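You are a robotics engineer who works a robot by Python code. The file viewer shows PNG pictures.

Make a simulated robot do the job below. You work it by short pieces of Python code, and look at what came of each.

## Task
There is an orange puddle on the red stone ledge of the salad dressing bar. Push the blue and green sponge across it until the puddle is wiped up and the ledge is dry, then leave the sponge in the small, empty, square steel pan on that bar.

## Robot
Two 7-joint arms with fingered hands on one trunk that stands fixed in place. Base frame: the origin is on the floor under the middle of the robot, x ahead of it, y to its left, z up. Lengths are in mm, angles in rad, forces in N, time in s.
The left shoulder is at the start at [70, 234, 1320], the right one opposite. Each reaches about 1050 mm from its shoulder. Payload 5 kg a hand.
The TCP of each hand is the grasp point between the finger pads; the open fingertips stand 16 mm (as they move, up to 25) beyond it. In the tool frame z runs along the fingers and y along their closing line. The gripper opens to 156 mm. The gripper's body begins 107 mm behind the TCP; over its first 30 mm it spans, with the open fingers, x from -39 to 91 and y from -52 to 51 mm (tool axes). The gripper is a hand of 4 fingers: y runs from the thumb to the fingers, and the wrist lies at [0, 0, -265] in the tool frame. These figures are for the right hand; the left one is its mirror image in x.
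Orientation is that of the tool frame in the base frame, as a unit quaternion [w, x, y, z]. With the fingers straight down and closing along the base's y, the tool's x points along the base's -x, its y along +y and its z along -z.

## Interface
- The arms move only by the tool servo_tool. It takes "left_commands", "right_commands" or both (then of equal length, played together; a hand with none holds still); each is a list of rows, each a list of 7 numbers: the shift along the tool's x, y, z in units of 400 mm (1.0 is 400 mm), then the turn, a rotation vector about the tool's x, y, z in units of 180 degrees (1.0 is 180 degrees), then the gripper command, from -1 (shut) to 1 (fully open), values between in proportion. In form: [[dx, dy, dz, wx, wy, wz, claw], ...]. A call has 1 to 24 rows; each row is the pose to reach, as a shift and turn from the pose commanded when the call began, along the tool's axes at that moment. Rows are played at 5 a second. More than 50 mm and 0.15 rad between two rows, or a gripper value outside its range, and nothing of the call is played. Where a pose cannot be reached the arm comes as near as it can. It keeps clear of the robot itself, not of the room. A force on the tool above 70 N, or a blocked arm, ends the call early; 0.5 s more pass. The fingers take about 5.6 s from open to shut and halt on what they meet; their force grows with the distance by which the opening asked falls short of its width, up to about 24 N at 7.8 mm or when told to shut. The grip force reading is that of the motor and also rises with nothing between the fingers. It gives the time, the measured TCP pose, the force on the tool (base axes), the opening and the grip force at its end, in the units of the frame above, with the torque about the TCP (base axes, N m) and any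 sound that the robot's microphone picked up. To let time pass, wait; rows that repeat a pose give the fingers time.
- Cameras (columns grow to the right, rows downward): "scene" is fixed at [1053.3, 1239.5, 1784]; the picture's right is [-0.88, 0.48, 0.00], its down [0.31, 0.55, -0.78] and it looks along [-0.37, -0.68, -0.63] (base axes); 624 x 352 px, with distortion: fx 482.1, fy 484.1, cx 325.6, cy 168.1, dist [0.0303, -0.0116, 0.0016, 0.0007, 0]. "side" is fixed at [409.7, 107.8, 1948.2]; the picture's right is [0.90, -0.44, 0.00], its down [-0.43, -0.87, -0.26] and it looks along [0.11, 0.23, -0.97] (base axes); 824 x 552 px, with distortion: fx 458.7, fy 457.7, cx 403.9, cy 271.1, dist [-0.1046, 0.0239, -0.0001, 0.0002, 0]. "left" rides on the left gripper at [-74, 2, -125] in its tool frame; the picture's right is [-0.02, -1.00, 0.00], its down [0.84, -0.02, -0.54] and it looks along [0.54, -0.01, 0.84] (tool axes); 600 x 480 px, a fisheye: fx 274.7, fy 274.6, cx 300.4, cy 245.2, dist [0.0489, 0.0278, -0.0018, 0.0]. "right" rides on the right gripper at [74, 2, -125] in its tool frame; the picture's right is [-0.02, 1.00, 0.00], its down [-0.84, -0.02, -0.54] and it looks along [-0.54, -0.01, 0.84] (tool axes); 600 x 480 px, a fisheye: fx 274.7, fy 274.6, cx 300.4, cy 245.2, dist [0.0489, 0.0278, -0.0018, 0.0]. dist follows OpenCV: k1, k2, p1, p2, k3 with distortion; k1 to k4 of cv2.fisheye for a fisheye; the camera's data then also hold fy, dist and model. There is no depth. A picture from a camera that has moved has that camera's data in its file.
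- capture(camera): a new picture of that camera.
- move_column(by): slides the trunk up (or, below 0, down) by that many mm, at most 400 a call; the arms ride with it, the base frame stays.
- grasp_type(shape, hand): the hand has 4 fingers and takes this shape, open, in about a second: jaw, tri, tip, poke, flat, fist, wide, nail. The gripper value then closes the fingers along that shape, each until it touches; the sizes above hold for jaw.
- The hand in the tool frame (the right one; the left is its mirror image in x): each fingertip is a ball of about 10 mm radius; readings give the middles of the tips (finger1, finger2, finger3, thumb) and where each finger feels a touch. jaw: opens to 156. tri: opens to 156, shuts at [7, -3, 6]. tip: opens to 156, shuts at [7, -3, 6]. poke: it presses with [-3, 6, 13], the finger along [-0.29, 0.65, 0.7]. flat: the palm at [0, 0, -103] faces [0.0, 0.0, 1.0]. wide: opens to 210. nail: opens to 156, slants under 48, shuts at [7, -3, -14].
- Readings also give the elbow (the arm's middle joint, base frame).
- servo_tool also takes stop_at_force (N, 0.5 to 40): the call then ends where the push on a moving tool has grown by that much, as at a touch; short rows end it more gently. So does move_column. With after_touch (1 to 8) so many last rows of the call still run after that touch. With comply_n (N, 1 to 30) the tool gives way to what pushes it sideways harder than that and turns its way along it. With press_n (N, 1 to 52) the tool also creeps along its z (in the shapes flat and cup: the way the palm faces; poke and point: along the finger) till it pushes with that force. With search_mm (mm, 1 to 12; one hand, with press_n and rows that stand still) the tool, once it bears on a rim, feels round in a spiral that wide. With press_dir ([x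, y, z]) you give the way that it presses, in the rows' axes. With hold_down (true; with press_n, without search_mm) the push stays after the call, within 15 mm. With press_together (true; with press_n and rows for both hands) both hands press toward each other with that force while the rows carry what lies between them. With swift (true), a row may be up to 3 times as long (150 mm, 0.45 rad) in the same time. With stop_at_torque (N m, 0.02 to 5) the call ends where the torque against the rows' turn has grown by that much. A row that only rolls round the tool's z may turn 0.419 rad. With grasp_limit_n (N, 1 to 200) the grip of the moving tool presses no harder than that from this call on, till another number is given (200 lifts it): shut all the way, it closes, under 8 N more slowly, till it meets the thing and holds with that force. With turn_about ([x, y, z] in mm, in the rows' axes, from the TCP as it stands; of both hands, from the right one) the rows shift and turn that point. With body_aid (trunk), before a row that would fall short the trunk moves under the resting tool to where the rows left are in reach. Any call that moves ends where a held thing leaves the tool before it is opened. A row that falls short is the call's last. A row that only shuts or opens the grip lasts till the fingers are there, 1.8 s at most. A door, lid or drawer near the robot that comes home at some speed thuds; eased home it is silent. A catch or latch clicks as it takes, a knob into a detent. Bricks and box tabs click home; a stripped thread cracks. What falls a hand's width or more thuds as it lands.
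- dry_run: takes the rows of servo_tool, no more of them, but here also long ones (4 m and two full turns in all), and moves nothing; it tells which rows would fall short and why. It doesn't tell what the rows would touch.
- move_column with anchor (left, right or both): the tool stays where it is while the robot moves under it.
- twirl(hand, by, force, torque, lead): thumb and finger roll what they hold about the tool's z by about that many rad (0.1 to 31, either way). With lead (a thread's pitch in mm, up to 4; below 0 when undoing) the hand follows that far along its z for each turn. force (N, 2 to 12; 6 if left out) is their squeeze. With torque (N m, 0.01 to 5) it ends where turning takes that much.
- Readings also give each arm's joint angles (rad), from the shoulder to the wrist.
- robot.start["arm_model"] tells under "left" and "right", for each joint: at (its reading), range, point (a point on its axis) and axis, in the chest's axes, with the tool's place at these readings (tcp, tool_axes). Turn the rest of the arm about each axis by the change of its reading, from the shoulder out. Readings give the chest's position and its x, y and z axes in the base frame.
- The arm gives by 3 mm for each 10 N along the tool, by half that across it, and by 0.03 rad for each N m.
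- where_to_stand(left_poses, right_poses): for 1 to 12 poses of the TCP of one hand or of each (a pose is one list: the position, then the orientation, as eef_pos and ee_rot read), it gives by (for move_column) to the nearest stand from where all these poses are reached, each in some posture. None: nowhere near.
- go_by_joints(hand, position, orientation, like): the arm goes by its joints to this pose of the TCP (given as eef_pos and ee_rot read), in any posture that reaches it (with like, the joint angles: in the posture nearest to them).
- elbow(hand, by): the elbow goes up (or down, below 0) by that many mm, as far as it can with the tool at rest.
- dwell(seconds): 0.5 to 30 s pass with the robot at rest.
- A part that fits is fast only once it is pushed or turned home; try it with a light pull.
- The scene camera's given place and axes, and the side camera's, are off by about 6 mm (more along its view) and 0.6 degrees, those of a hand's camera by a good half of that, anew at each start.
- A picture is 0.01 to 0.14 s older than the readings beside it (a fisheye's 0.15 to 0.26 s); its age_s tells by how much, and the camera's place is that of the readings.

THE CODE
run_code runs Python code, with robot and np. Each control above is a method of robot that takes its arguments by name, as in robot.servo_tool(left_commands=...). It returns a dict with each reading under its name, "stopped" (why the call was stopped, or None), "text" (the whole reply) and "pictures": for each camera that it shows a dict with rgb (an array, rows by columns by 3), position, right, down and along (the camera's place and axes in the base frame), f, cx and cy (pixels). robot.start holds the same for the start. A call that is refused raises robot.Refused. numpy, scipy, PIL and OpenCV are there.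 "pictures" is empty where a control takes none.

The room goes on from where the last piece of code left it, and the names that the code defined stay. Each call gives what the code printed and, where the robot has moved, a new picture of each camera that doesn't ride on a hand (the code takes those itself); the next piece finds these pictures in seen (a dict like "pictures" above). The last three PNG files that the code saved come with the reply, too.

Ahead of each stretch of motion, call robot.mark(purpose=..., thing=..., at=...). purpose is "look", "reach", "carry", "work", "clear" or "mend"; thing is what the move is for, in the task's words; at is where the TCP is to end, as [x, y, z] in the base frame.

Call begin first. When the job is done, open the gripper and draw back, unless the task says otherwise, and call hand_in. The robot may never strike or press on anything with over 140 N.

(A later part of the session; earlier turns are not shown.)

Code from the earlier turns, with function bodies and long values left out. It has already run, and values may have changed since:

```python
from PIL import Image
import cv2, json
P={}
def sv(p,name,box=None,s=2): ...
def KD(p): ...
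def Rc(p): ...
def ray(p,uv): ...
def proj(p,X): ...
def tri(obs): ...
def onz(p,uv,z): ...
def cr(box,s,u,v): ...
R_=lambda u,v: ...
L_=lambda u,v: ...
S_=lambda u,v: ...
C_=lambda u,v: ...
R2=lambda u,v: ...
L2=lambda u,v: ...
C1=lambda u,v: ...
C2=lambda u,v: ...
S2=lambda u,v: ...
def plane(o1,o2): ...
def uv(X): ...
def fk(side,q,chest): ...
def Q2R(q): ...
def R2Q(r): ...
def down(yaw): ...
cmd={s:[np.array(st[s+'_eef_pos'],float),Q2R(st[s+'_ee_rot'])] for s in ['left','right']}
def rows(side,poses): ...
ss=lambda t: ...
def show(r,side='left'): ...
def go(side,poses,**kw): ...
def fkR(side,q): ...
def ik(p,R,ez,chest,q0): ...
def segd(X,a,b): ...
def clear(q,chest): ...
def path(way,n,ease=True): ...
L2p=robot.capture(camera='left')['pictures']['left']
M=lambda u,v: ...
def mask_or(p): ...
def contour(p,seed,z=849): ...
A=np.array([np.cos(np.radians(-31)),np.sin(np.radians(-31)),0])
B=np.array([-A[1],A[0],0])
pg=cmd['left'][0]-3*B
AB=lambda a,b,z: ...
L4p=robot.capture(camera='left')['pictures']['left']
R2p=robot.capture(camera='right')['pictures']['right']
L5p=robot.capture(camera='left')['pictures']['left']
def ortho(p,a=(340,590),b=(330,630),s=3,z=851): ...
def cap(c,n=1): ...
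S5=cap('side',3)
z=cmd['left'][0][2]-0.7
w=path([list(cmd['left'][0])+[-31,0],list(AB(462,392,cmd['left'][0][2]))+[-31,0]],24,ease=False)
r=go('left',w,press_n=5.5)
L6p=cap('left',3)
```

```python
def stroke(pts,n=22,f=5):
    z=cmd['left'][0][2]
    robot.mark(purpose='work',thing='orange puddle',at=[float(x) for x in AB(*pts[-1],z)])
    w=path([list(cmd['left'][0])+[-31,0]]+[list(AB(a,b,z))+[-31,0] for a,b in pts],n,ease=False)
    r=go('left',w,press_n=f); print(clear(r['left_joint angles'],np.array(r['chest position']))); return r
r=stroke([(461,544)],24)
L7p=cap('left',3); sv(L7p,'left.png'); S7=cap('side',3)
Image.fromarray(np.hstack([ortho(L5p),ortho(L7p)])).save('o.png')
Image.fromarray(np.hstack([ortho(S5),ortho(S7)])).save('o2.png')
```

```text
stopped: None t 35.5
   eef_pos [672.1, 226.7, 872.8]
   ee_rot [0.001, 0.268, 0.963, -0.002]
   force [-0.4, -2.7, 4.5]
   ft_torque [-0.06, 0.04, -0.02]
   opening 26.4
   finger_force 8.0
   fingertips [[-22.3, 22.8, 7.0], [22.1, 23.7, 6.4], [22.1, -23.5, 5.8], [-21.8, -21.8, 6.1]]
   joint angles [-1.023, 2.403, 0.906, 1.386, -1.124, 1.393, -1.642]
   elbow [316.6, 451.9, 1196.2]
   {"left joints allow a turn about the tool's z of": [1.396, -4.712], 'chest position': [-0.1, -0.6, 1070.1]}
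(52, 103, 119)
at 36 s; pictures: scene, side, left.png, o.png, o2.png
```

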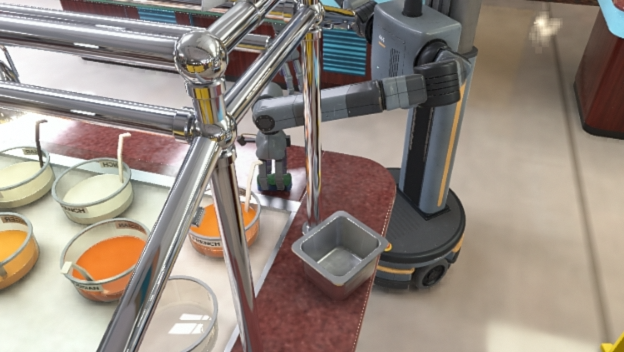

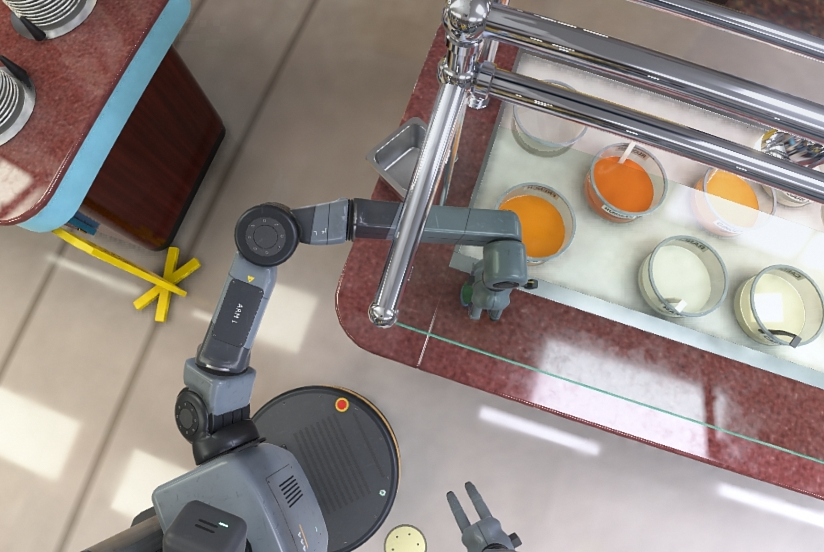

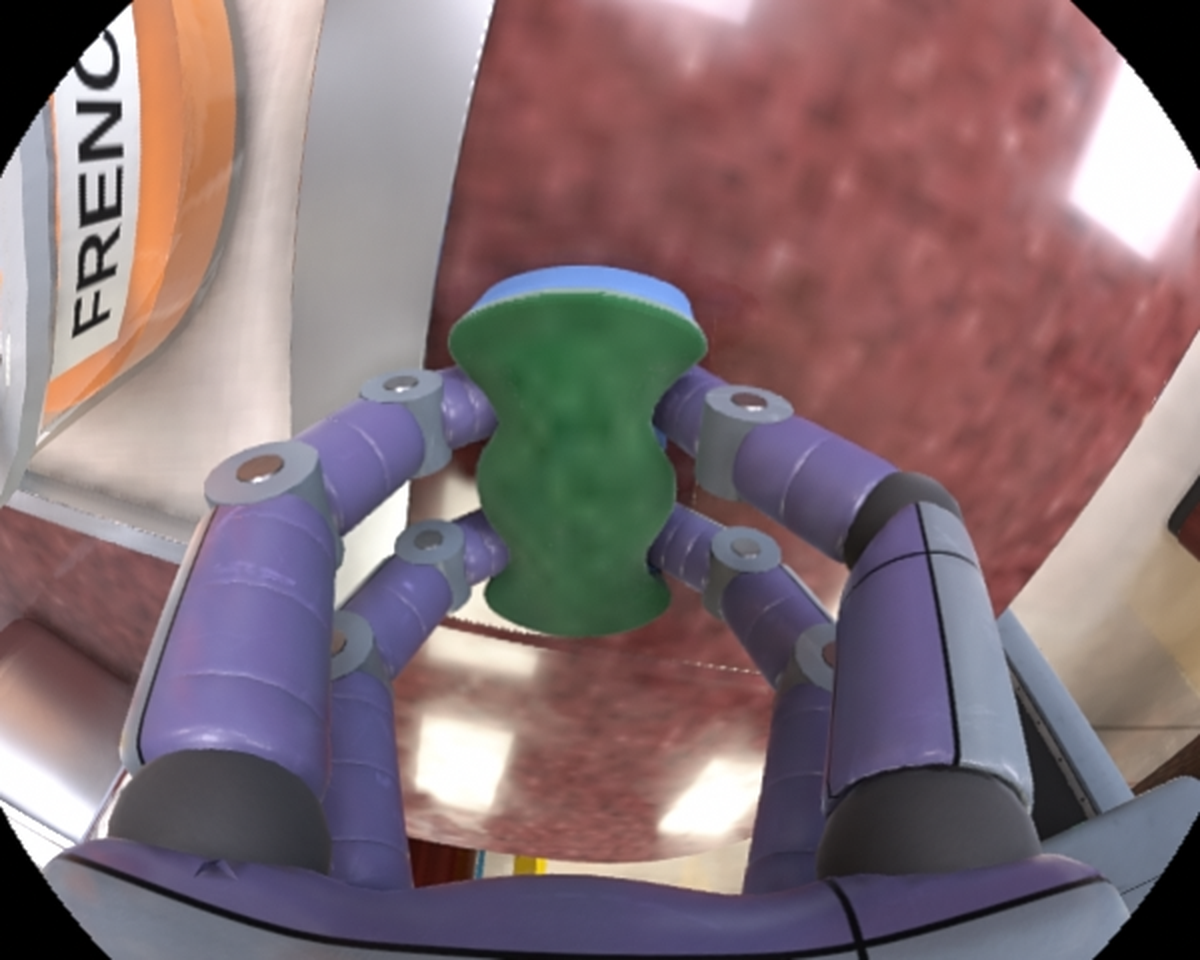

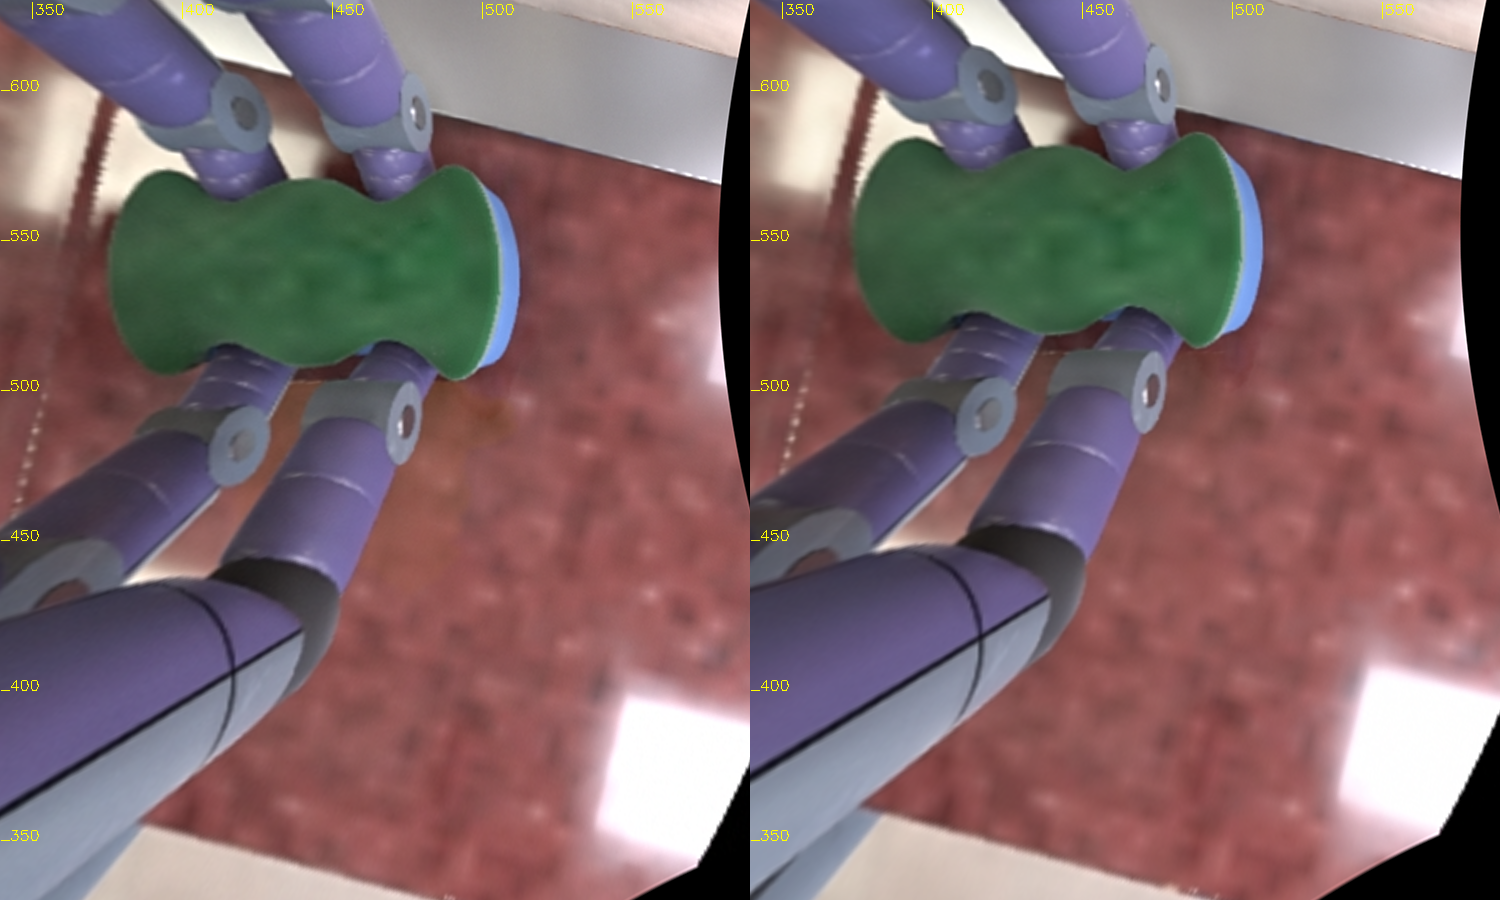

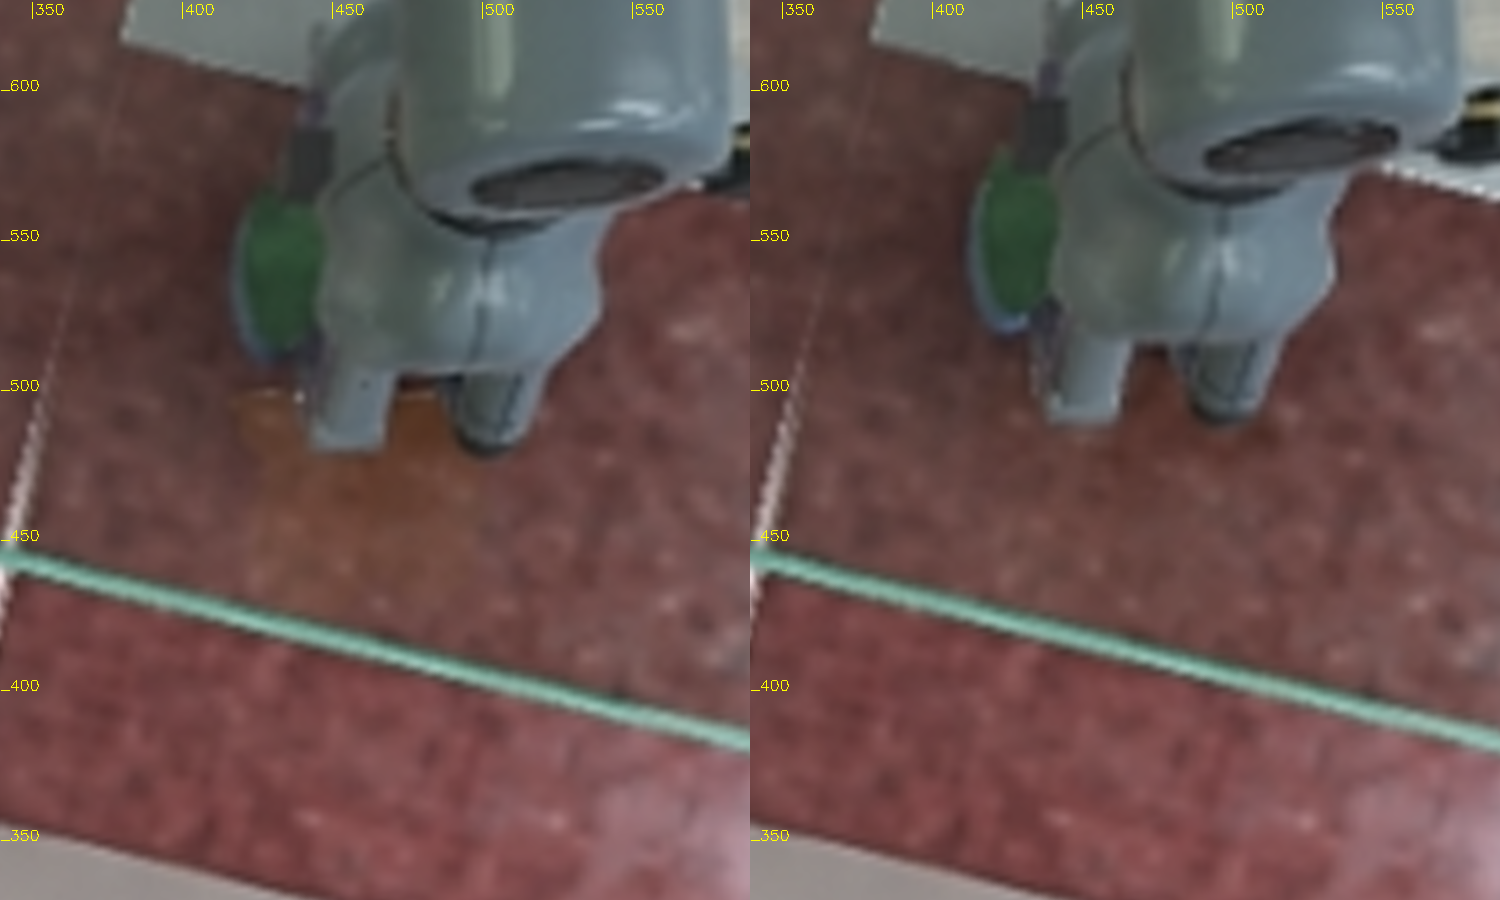

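```python
r=stroke([(466,510),(465,394)],24)
L8p=cap('left',4); sv(L8p,'left.png',box=(60,100,330,330),s=4); S8=cap('side',3)
def enh(im):
    f=im.astype(float); x=(f[...,1]-f[...,2])/(f.sum(-1)/3+1)
    g=np.clip(128+x*700,0,255).astype(np.uint8); return np.dstack([g]*3)
a,b=ortho(L6p),ortho(L8p)
Image.fromarray(np.hstack([a,b])).save('o.png')
Image.fromarray(np.hstack([enh(a),enh(b)])).save('o2.png')
```

```text
stopped: None t 40.7
   eef_pos [604.8, 99.8, 870.7]
   ee_rot [0.001, 0.266, 0.964, 0.002]
   force [1.5, 2.1, 4.9]
   ft_torque [0.06, -0.01, -0.01]
   opening 26.4
   finger_force 7.9
   fingertips [[-22.3, 22.8, 7.0], [22.1, 23.7, 6.4], [22.2, -21.4, 6.2], [-21.8, -21.8, 6.1]]
   joint angles [-0.963, 2.536, 0.92, 1.595, -1.079, 1.316, -1.347]
   elbow [331.1, 411.0, 1225.4]
   {"left joints allow a turn about the tool's z of": [1.571, -4.363], 'chest position': [0.0, -0.4, 1070.1]}
(150, 40, 62)
at 41 s; pictures: scene, side, left.png, o.png, o2.png
```

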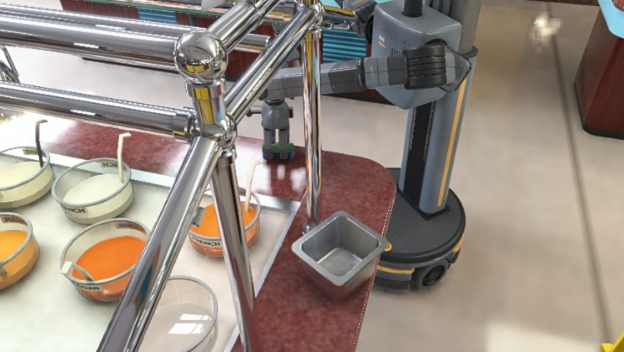

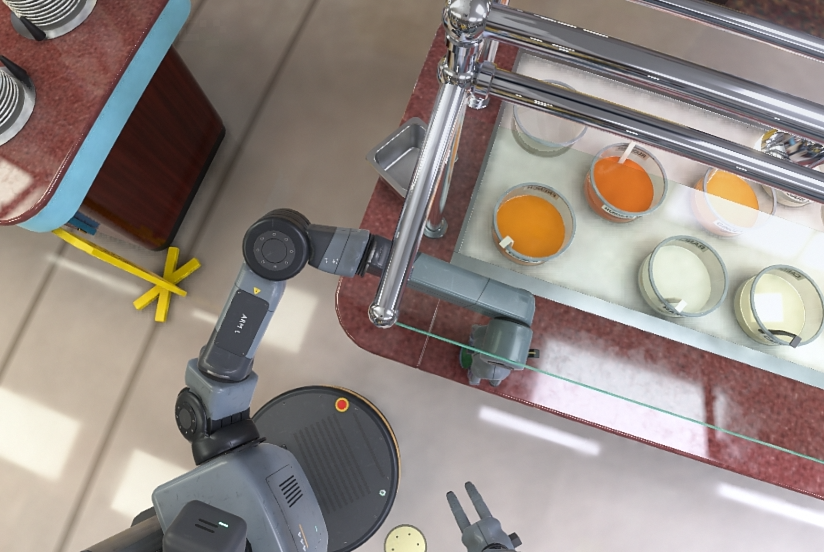

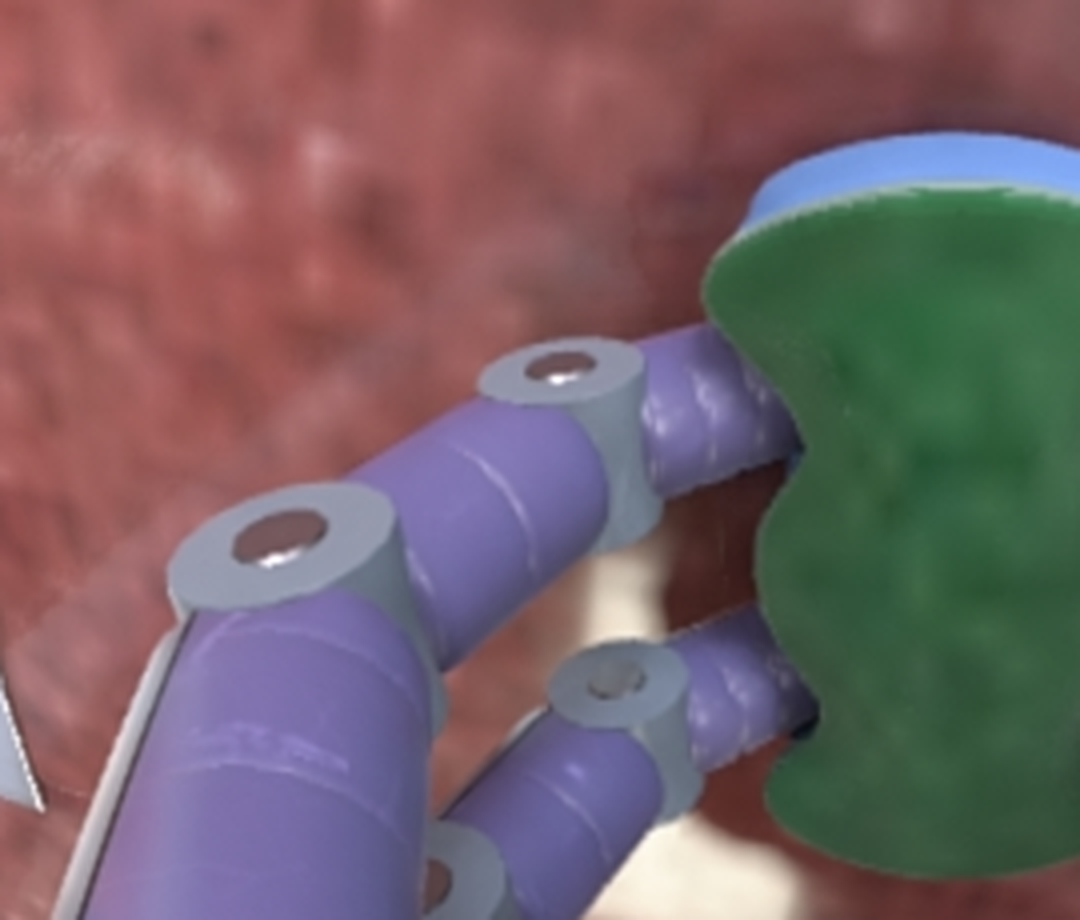

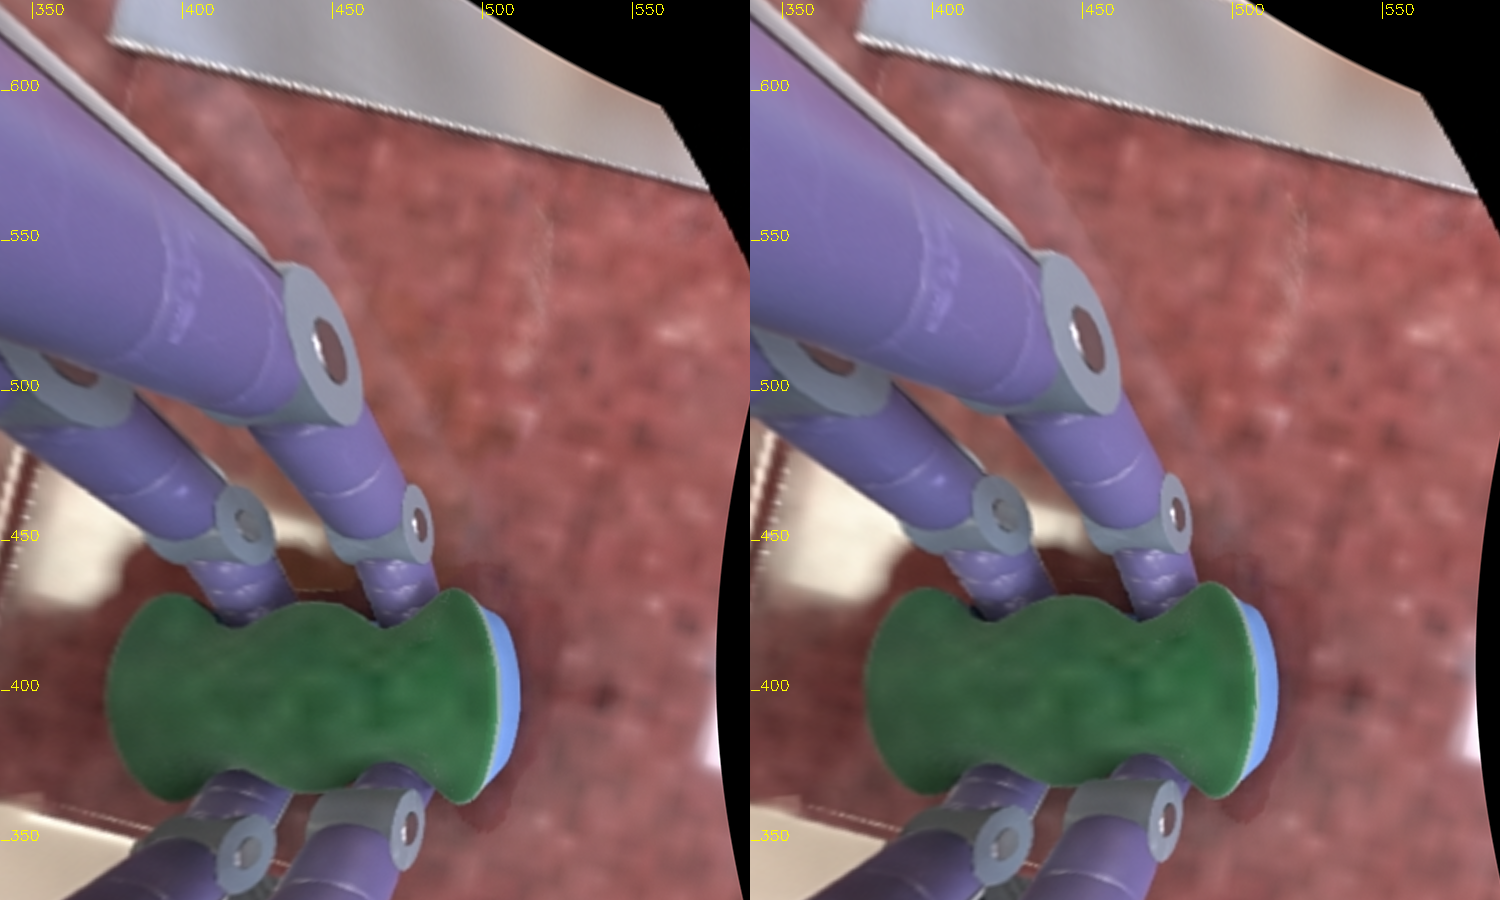

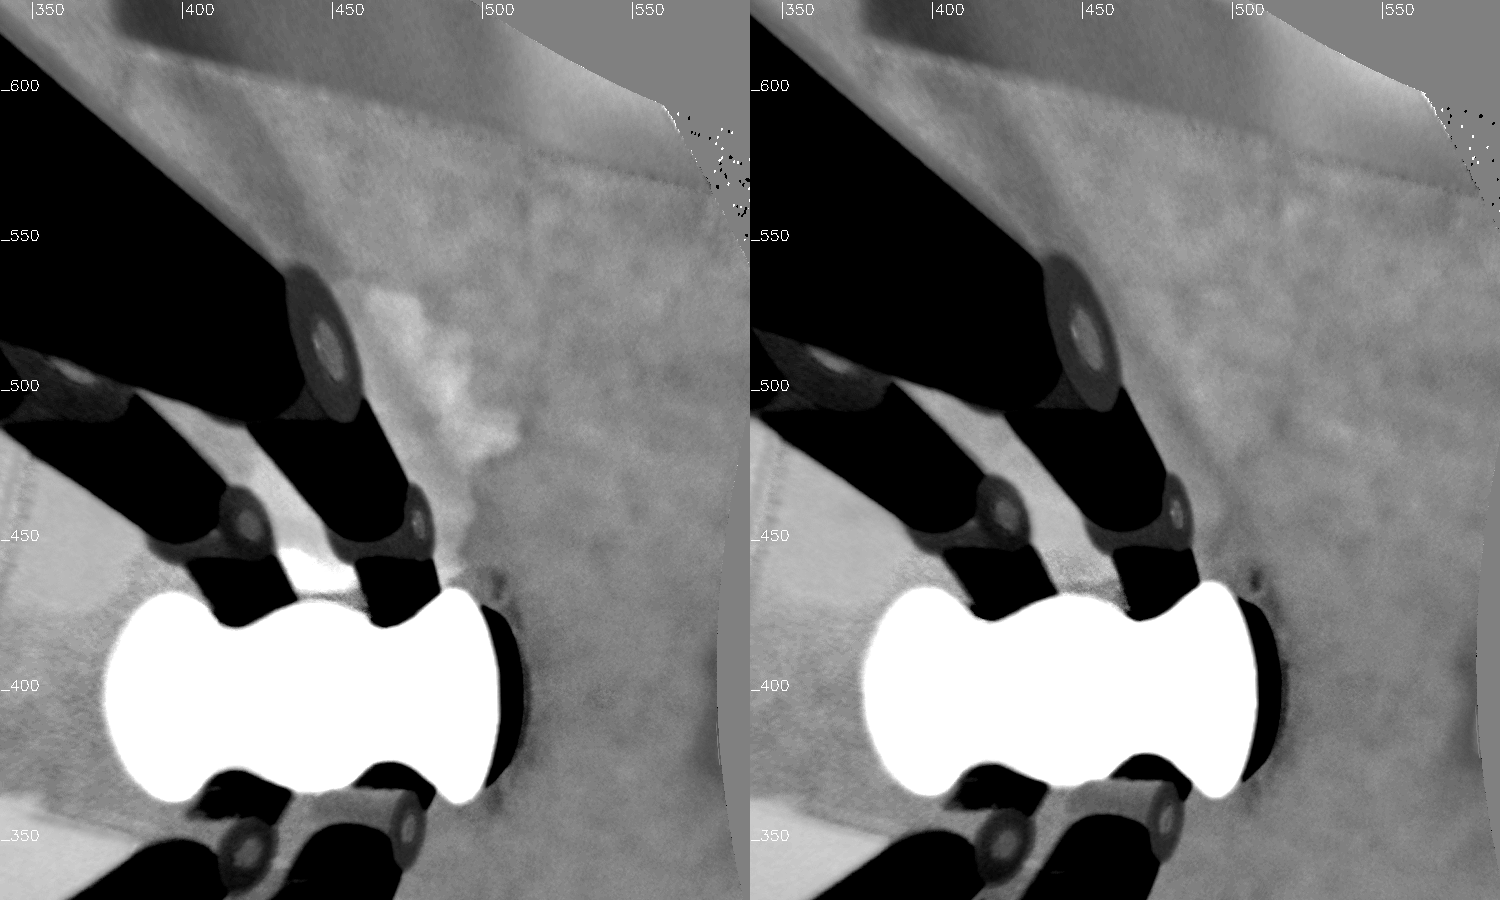

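```python
r=stroke([(459,430),(459,544)],24)
L9p=cap('left',4); sv(L9p,'left.png',box=(270,100,540,330),s=4); S9=cap('side',6)
a,b=ortho(L7p),ortho(L9p)
Image.fromarray(np.hstack([enh(a),enh(b)])).save('o.png')
Image.fromarray(np.hstack([enh(ortho(S7)),enh(ortho(S9))])).save('o2.png')
```

```text
stopped: None t 45.9
   eef_pos [670.8, 228.6, 871.3]
   ee_rot [-0.001, 0.267, 0.964, -0.001]
   force [-2.0, -2.4, 5.1]
   ft_torque [-0.05, 0.0, -0.02]
   opening 26.4
   finger_force 8.2
   fingertips [[-22.3, 22.8, 7.0], [22.1, 23.7, 6.4], [22.4, -22.8, 5.4], [-21.8, -21.8, 6.1]]
   joint angles [-0.979, 2.421, 0.834, 1.393, -1.077, 1.363, -1.656]
   elbow [313.1, 450.8, 1207.2]
   {"left joints allow a turn about the tool's z of": [1.396, -4.712], 'chest position': [-0.1, -0.6, 1070.1]}
(52, 96, 114)
at 46 s; pictures: scene, side, left.png, o.png, o2.png
```

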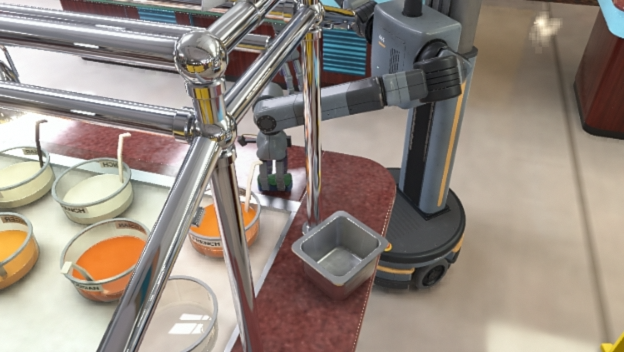

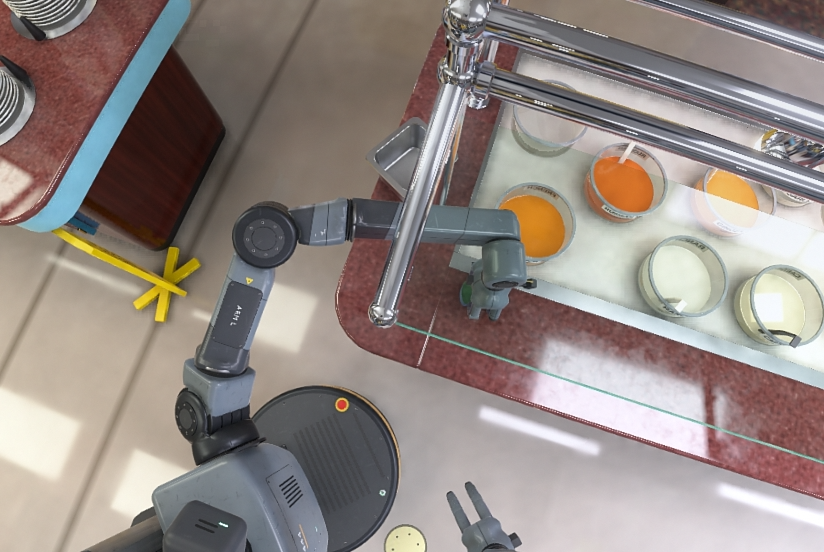

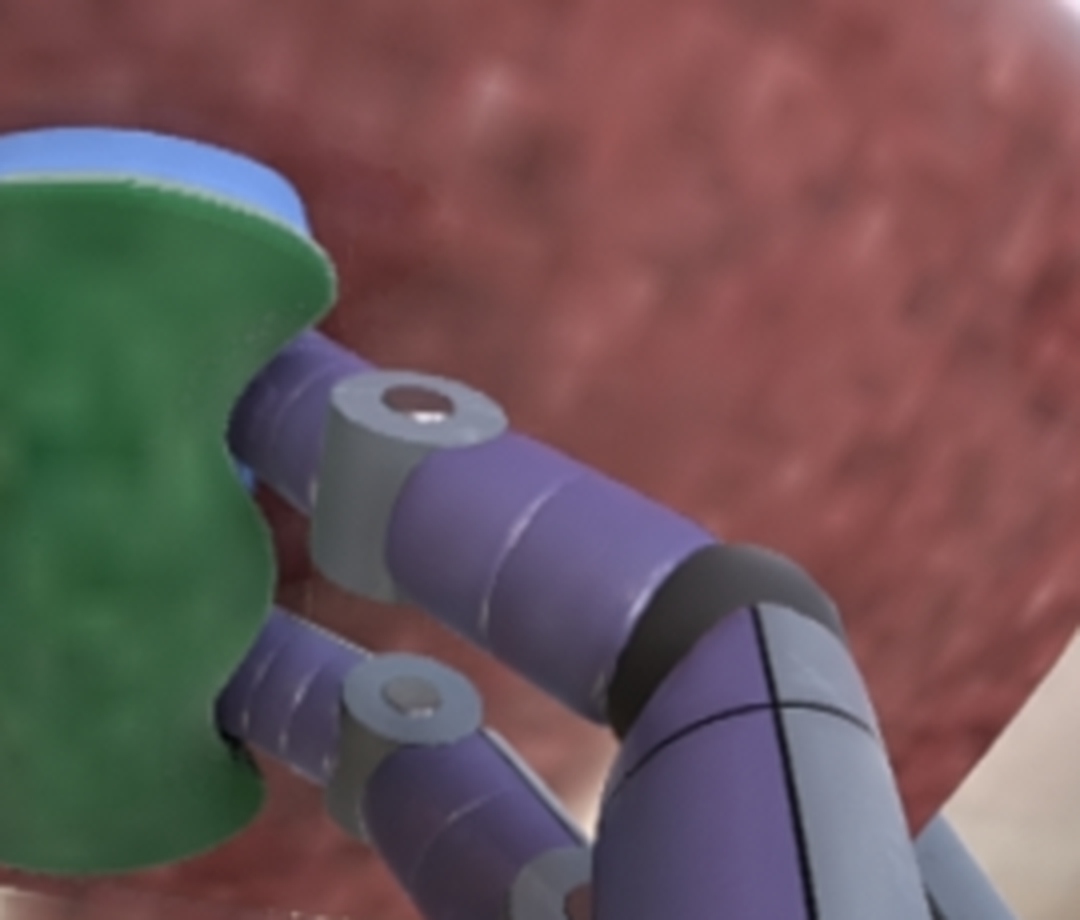

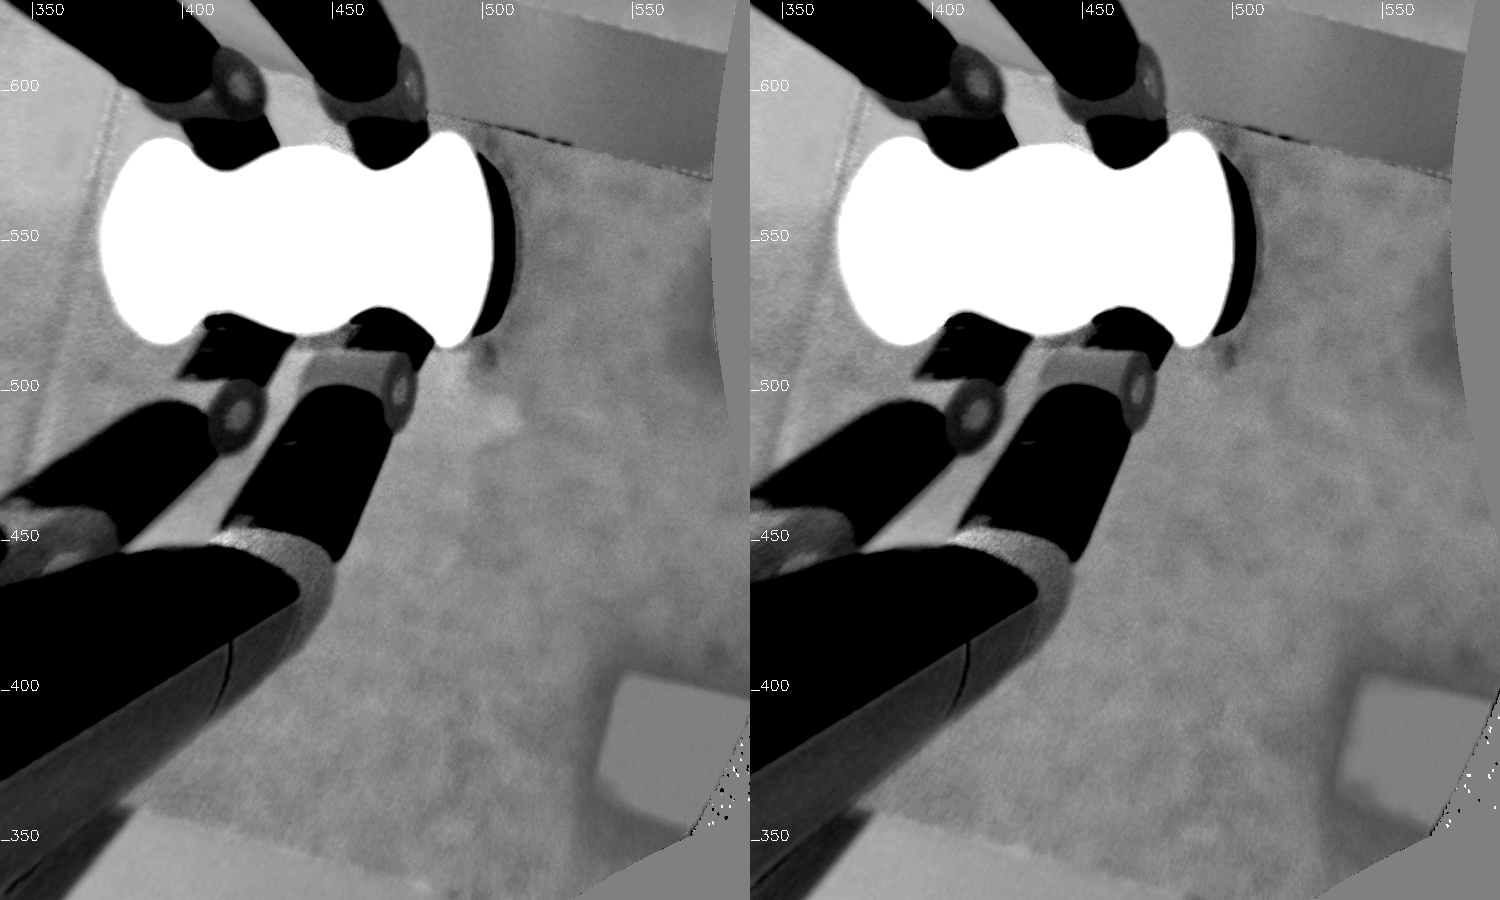

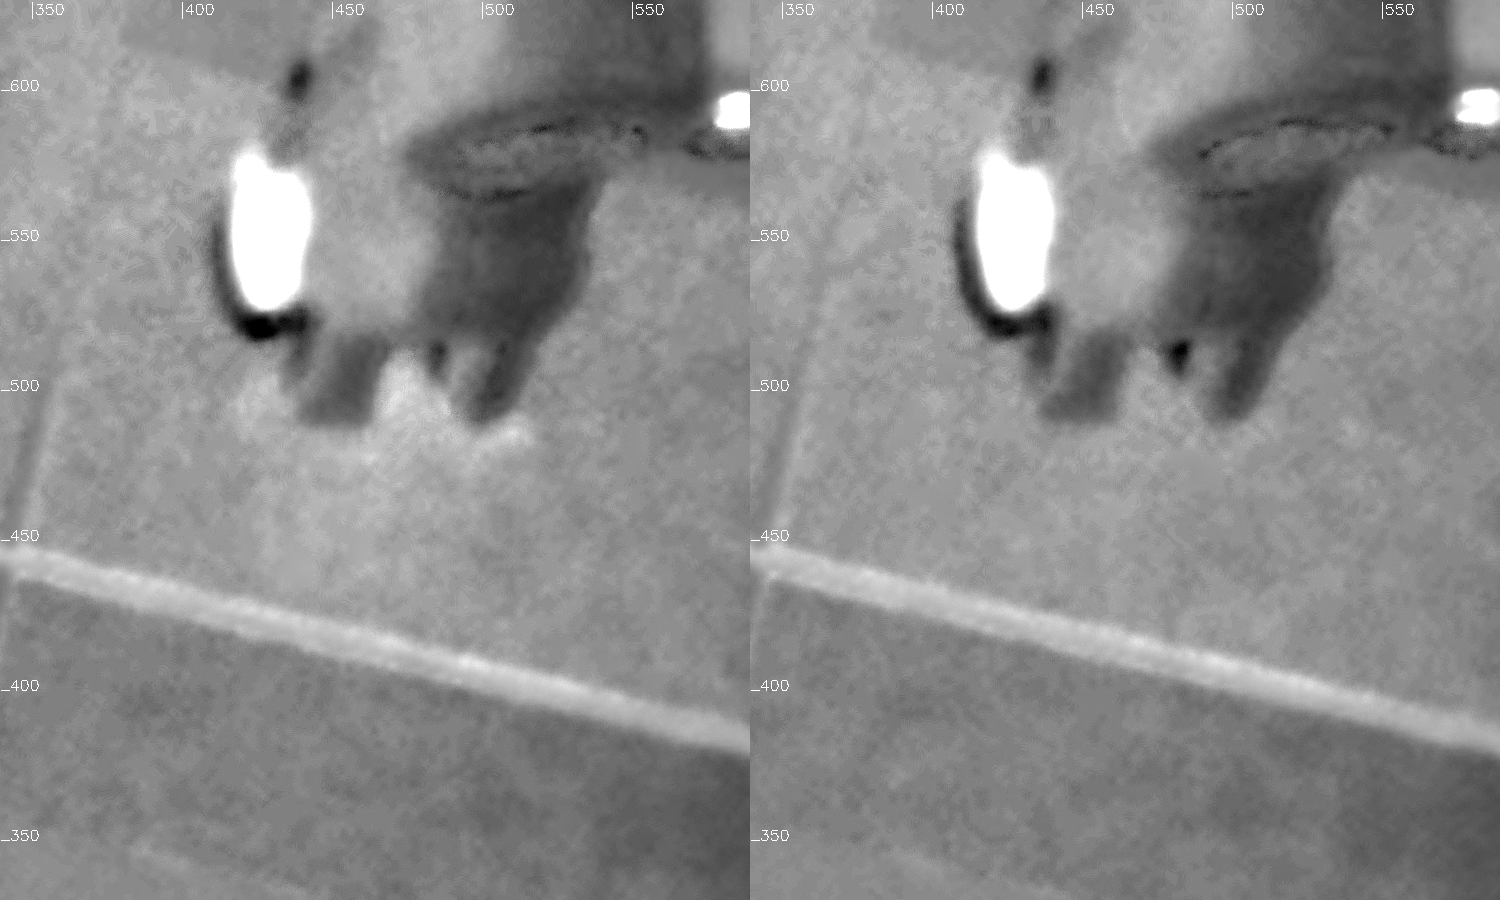

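```python
r=stroke([(464,510),(463,400)],24)
L10p=cap('left',4); sv(L10p,'left.png',box=(60,100,330,330),s=4)
a,b=ortho(L8p),ortho(L10p)
Image.fromarray(np.hstack([enh(a),enh(b)])).save('o.png')
```

```text
stopped: None t 51.1
   eef_pos [605.0, 106.4, 871.3]
   ee_rot [0.002, 0.266, 0.964, 0.004]
   force [1.7, 3.5, 6.3]
   ft_torque [0.04, -0.07, -0.02]
   opening 26.4
   finger_force 7.8
   fingertips [[-22.3, 22.8, 7.0], [22.1, 23.7, 6.4], [22.3, -21.8, 5.7], [-21.8, -21.8, 6.1]]
   joint angles [-0.92, 2.548, 0.859, 1.6, -1.037, 1.288, -1.374]
   elbow [326.9, 410.1, 1236.3]
   {"left joints allow a turn about the tool's z of": [1.571, -4.363], 'chest position': [0.0, -0.4, 1070.1]}
(151, 34, 58)
at 51 s; pictures: scene, side, left.png, o.png
```

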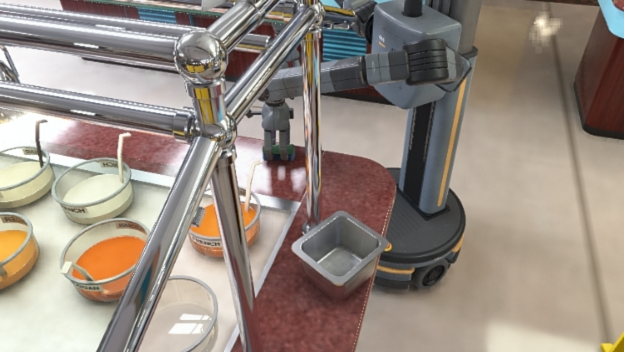

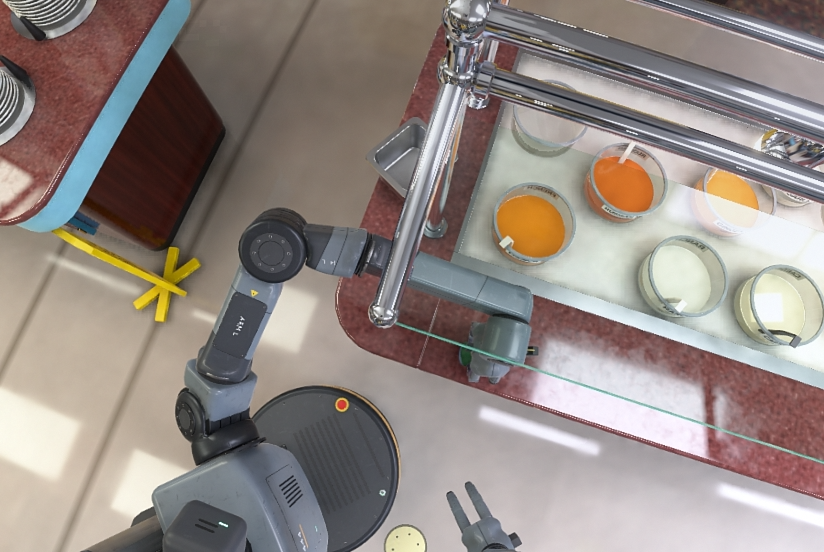

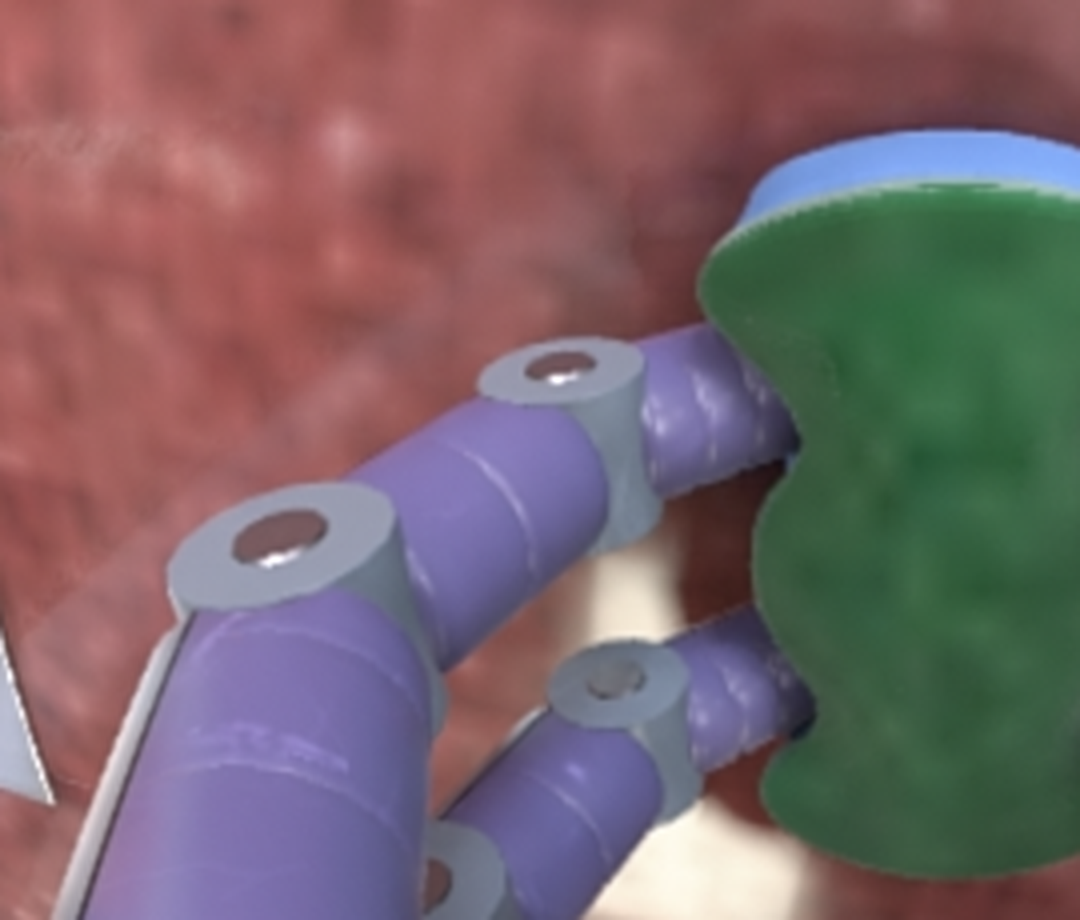

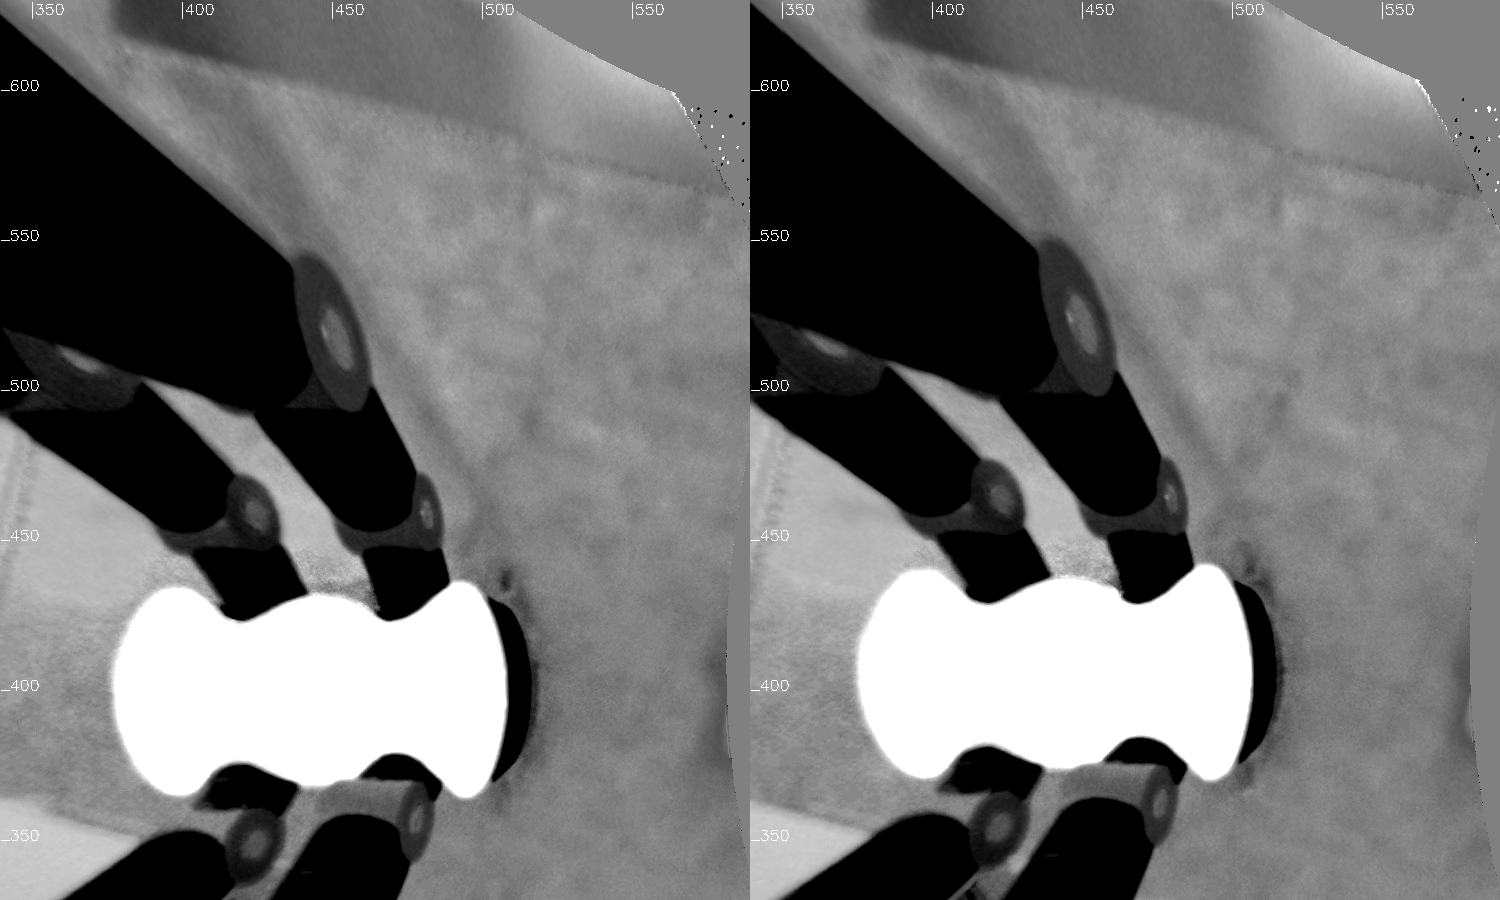

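```python
def tool_pt(p,pos,R,uvv,x):
    o,d=ray(p,cr((0,0),2,*uvv)); o=R.inv().apply(o-pos); d=R.inv().apply(d); return (o+d*(x-o[0])/d[0]).round(1)
pos=np.array(r['left_eef_pos']);Rr=Q2R(r['left_ee_rot'])
for nm,a,x in [('shut kn',(262,466),-34),('shut out',(207,495),-34),('shut thumb',(975,530),-22),('82 kn',(186,486),-34),('82 out',(133,512),-34),('82 thumb',(1042,560),-22)]: print(nm,tool_pt(L10p,pos,Rr,a,x))
def ortho2(p,z,c=(666,600),ang=17,h=130,s=3):
    e1=np.array([np.cos(np.radians(ang)),np.sin(np.radians(ang)),0]);e2=np.array([-e1[1],e1[0],0])
    aa,bb=np.meshgrid(np.arange(-h,h,1/s),np.arange(h,-h,-1/s))
    X=aa.reshape(-1,1)*e1+bb.reshape(-1,1)*e2+[c[0],c[1],z]
    q=proj(p,X).reshape(aa.shape+(2,)).astype(np.float32)
    im=cv2.remap(p['rgb'].astype(np.uint8),q[...,0],q[...,1],cv2.INTER_CUBIC)
    for x in range(-100,101,50):
        for y in range(-100,101,50): cv2.drawMarker(im,(int((x+h)*s),int((h-y)*s)),(255,255,0),0,10)
    return im
Image.fromarray(np.hstack([ortho2(P['scene'],950),ortho2(P['left'],950)])).save('o.png')
Image.fromarray(np.hstack([ortho2(S9,950),ortho2(P['left'],853)])).save('o2.png')
carry=path([list(cmd['left'][0])+[-31,0],[600,118,884,-31,0],[560,180,888,-25,0],[500,280,900,-12,0],[478,400,950,2,0],[495,500,1000,12,0]],20)
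ch=np.array(r['chest position'])
for dz in [40,100]:
    q=np.array(r['left_joint angles'])
    for p,R,g in carry[1::2]:
        q=ik(p,R,p[2]+265+dz,ch,q); print(dz,p.round(),clear(q,ch))
print(robot.dry_run(left_commands=rows('left',carry+[([560,580,1005],down(17),-1),([666,600,1005],down(17),-1),([666,600,876],down(17),-1)]))['text'])
```

```text
shut kn [-34.   57.4 -55.2]
shut out [-34.   62.8 -63.9]
shut thumb [-22.  -66.8 -53.9]
82 kn [-34.   68.8 -61.5]
82 out [-34.   74.4 -69. ]
82 thumb [-22.  -76.9 -63.1]
40 [602. 114. 882.] (135, 75, 74)
40 [586. 141. 886.] (130, 76, 72)
40 [557. 185. 888.] (123, 82, 74)
40 [521. 237. 894.] (111, 74, 74)
40 [495. 296. 904.] (86, 64, 76)
40 [482. 357. 929.] (83, 64, 86)
40 [478. 413. 956.] (65, 74, 104)
40 [484. 459. 978.] (61, 87, 120)
40 [491. 489. 994.] (68, 94, 130)
40 [ 495.  500. 1000.] (73, 97, 134)
100 [602. 114. 882.] (149, 33, 52)
100 [586. 141. 886.] (142, 42, 59)
100 [557. 185. 888.] (130, 58, 74)
100 [521. 237. 894.] (111, 74, 74)
100 [495. 296. 904.] (88, 64, 76)
100 [482. 357. 929.] (89, 64, 85)
100 [478. 413. 956.] (65, 74, 103)
100 [484. 459. 978.] (61, 86, 119)
100 [491. 489. 994.] (68, 94, 130)
100 [ 495.  500. 1000.] (73, 97, 133)
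every row is in reach
left fingertips at the last pose, as now bent (base frame): [[679.0, 627.0, 868.0], [637.0, 615.0, 868.0], [650.0, 571.0, 868.0], [692.0, 584.0, 868.0]]
at 51 s; pictures: scene, side, o.png, o2.png
```

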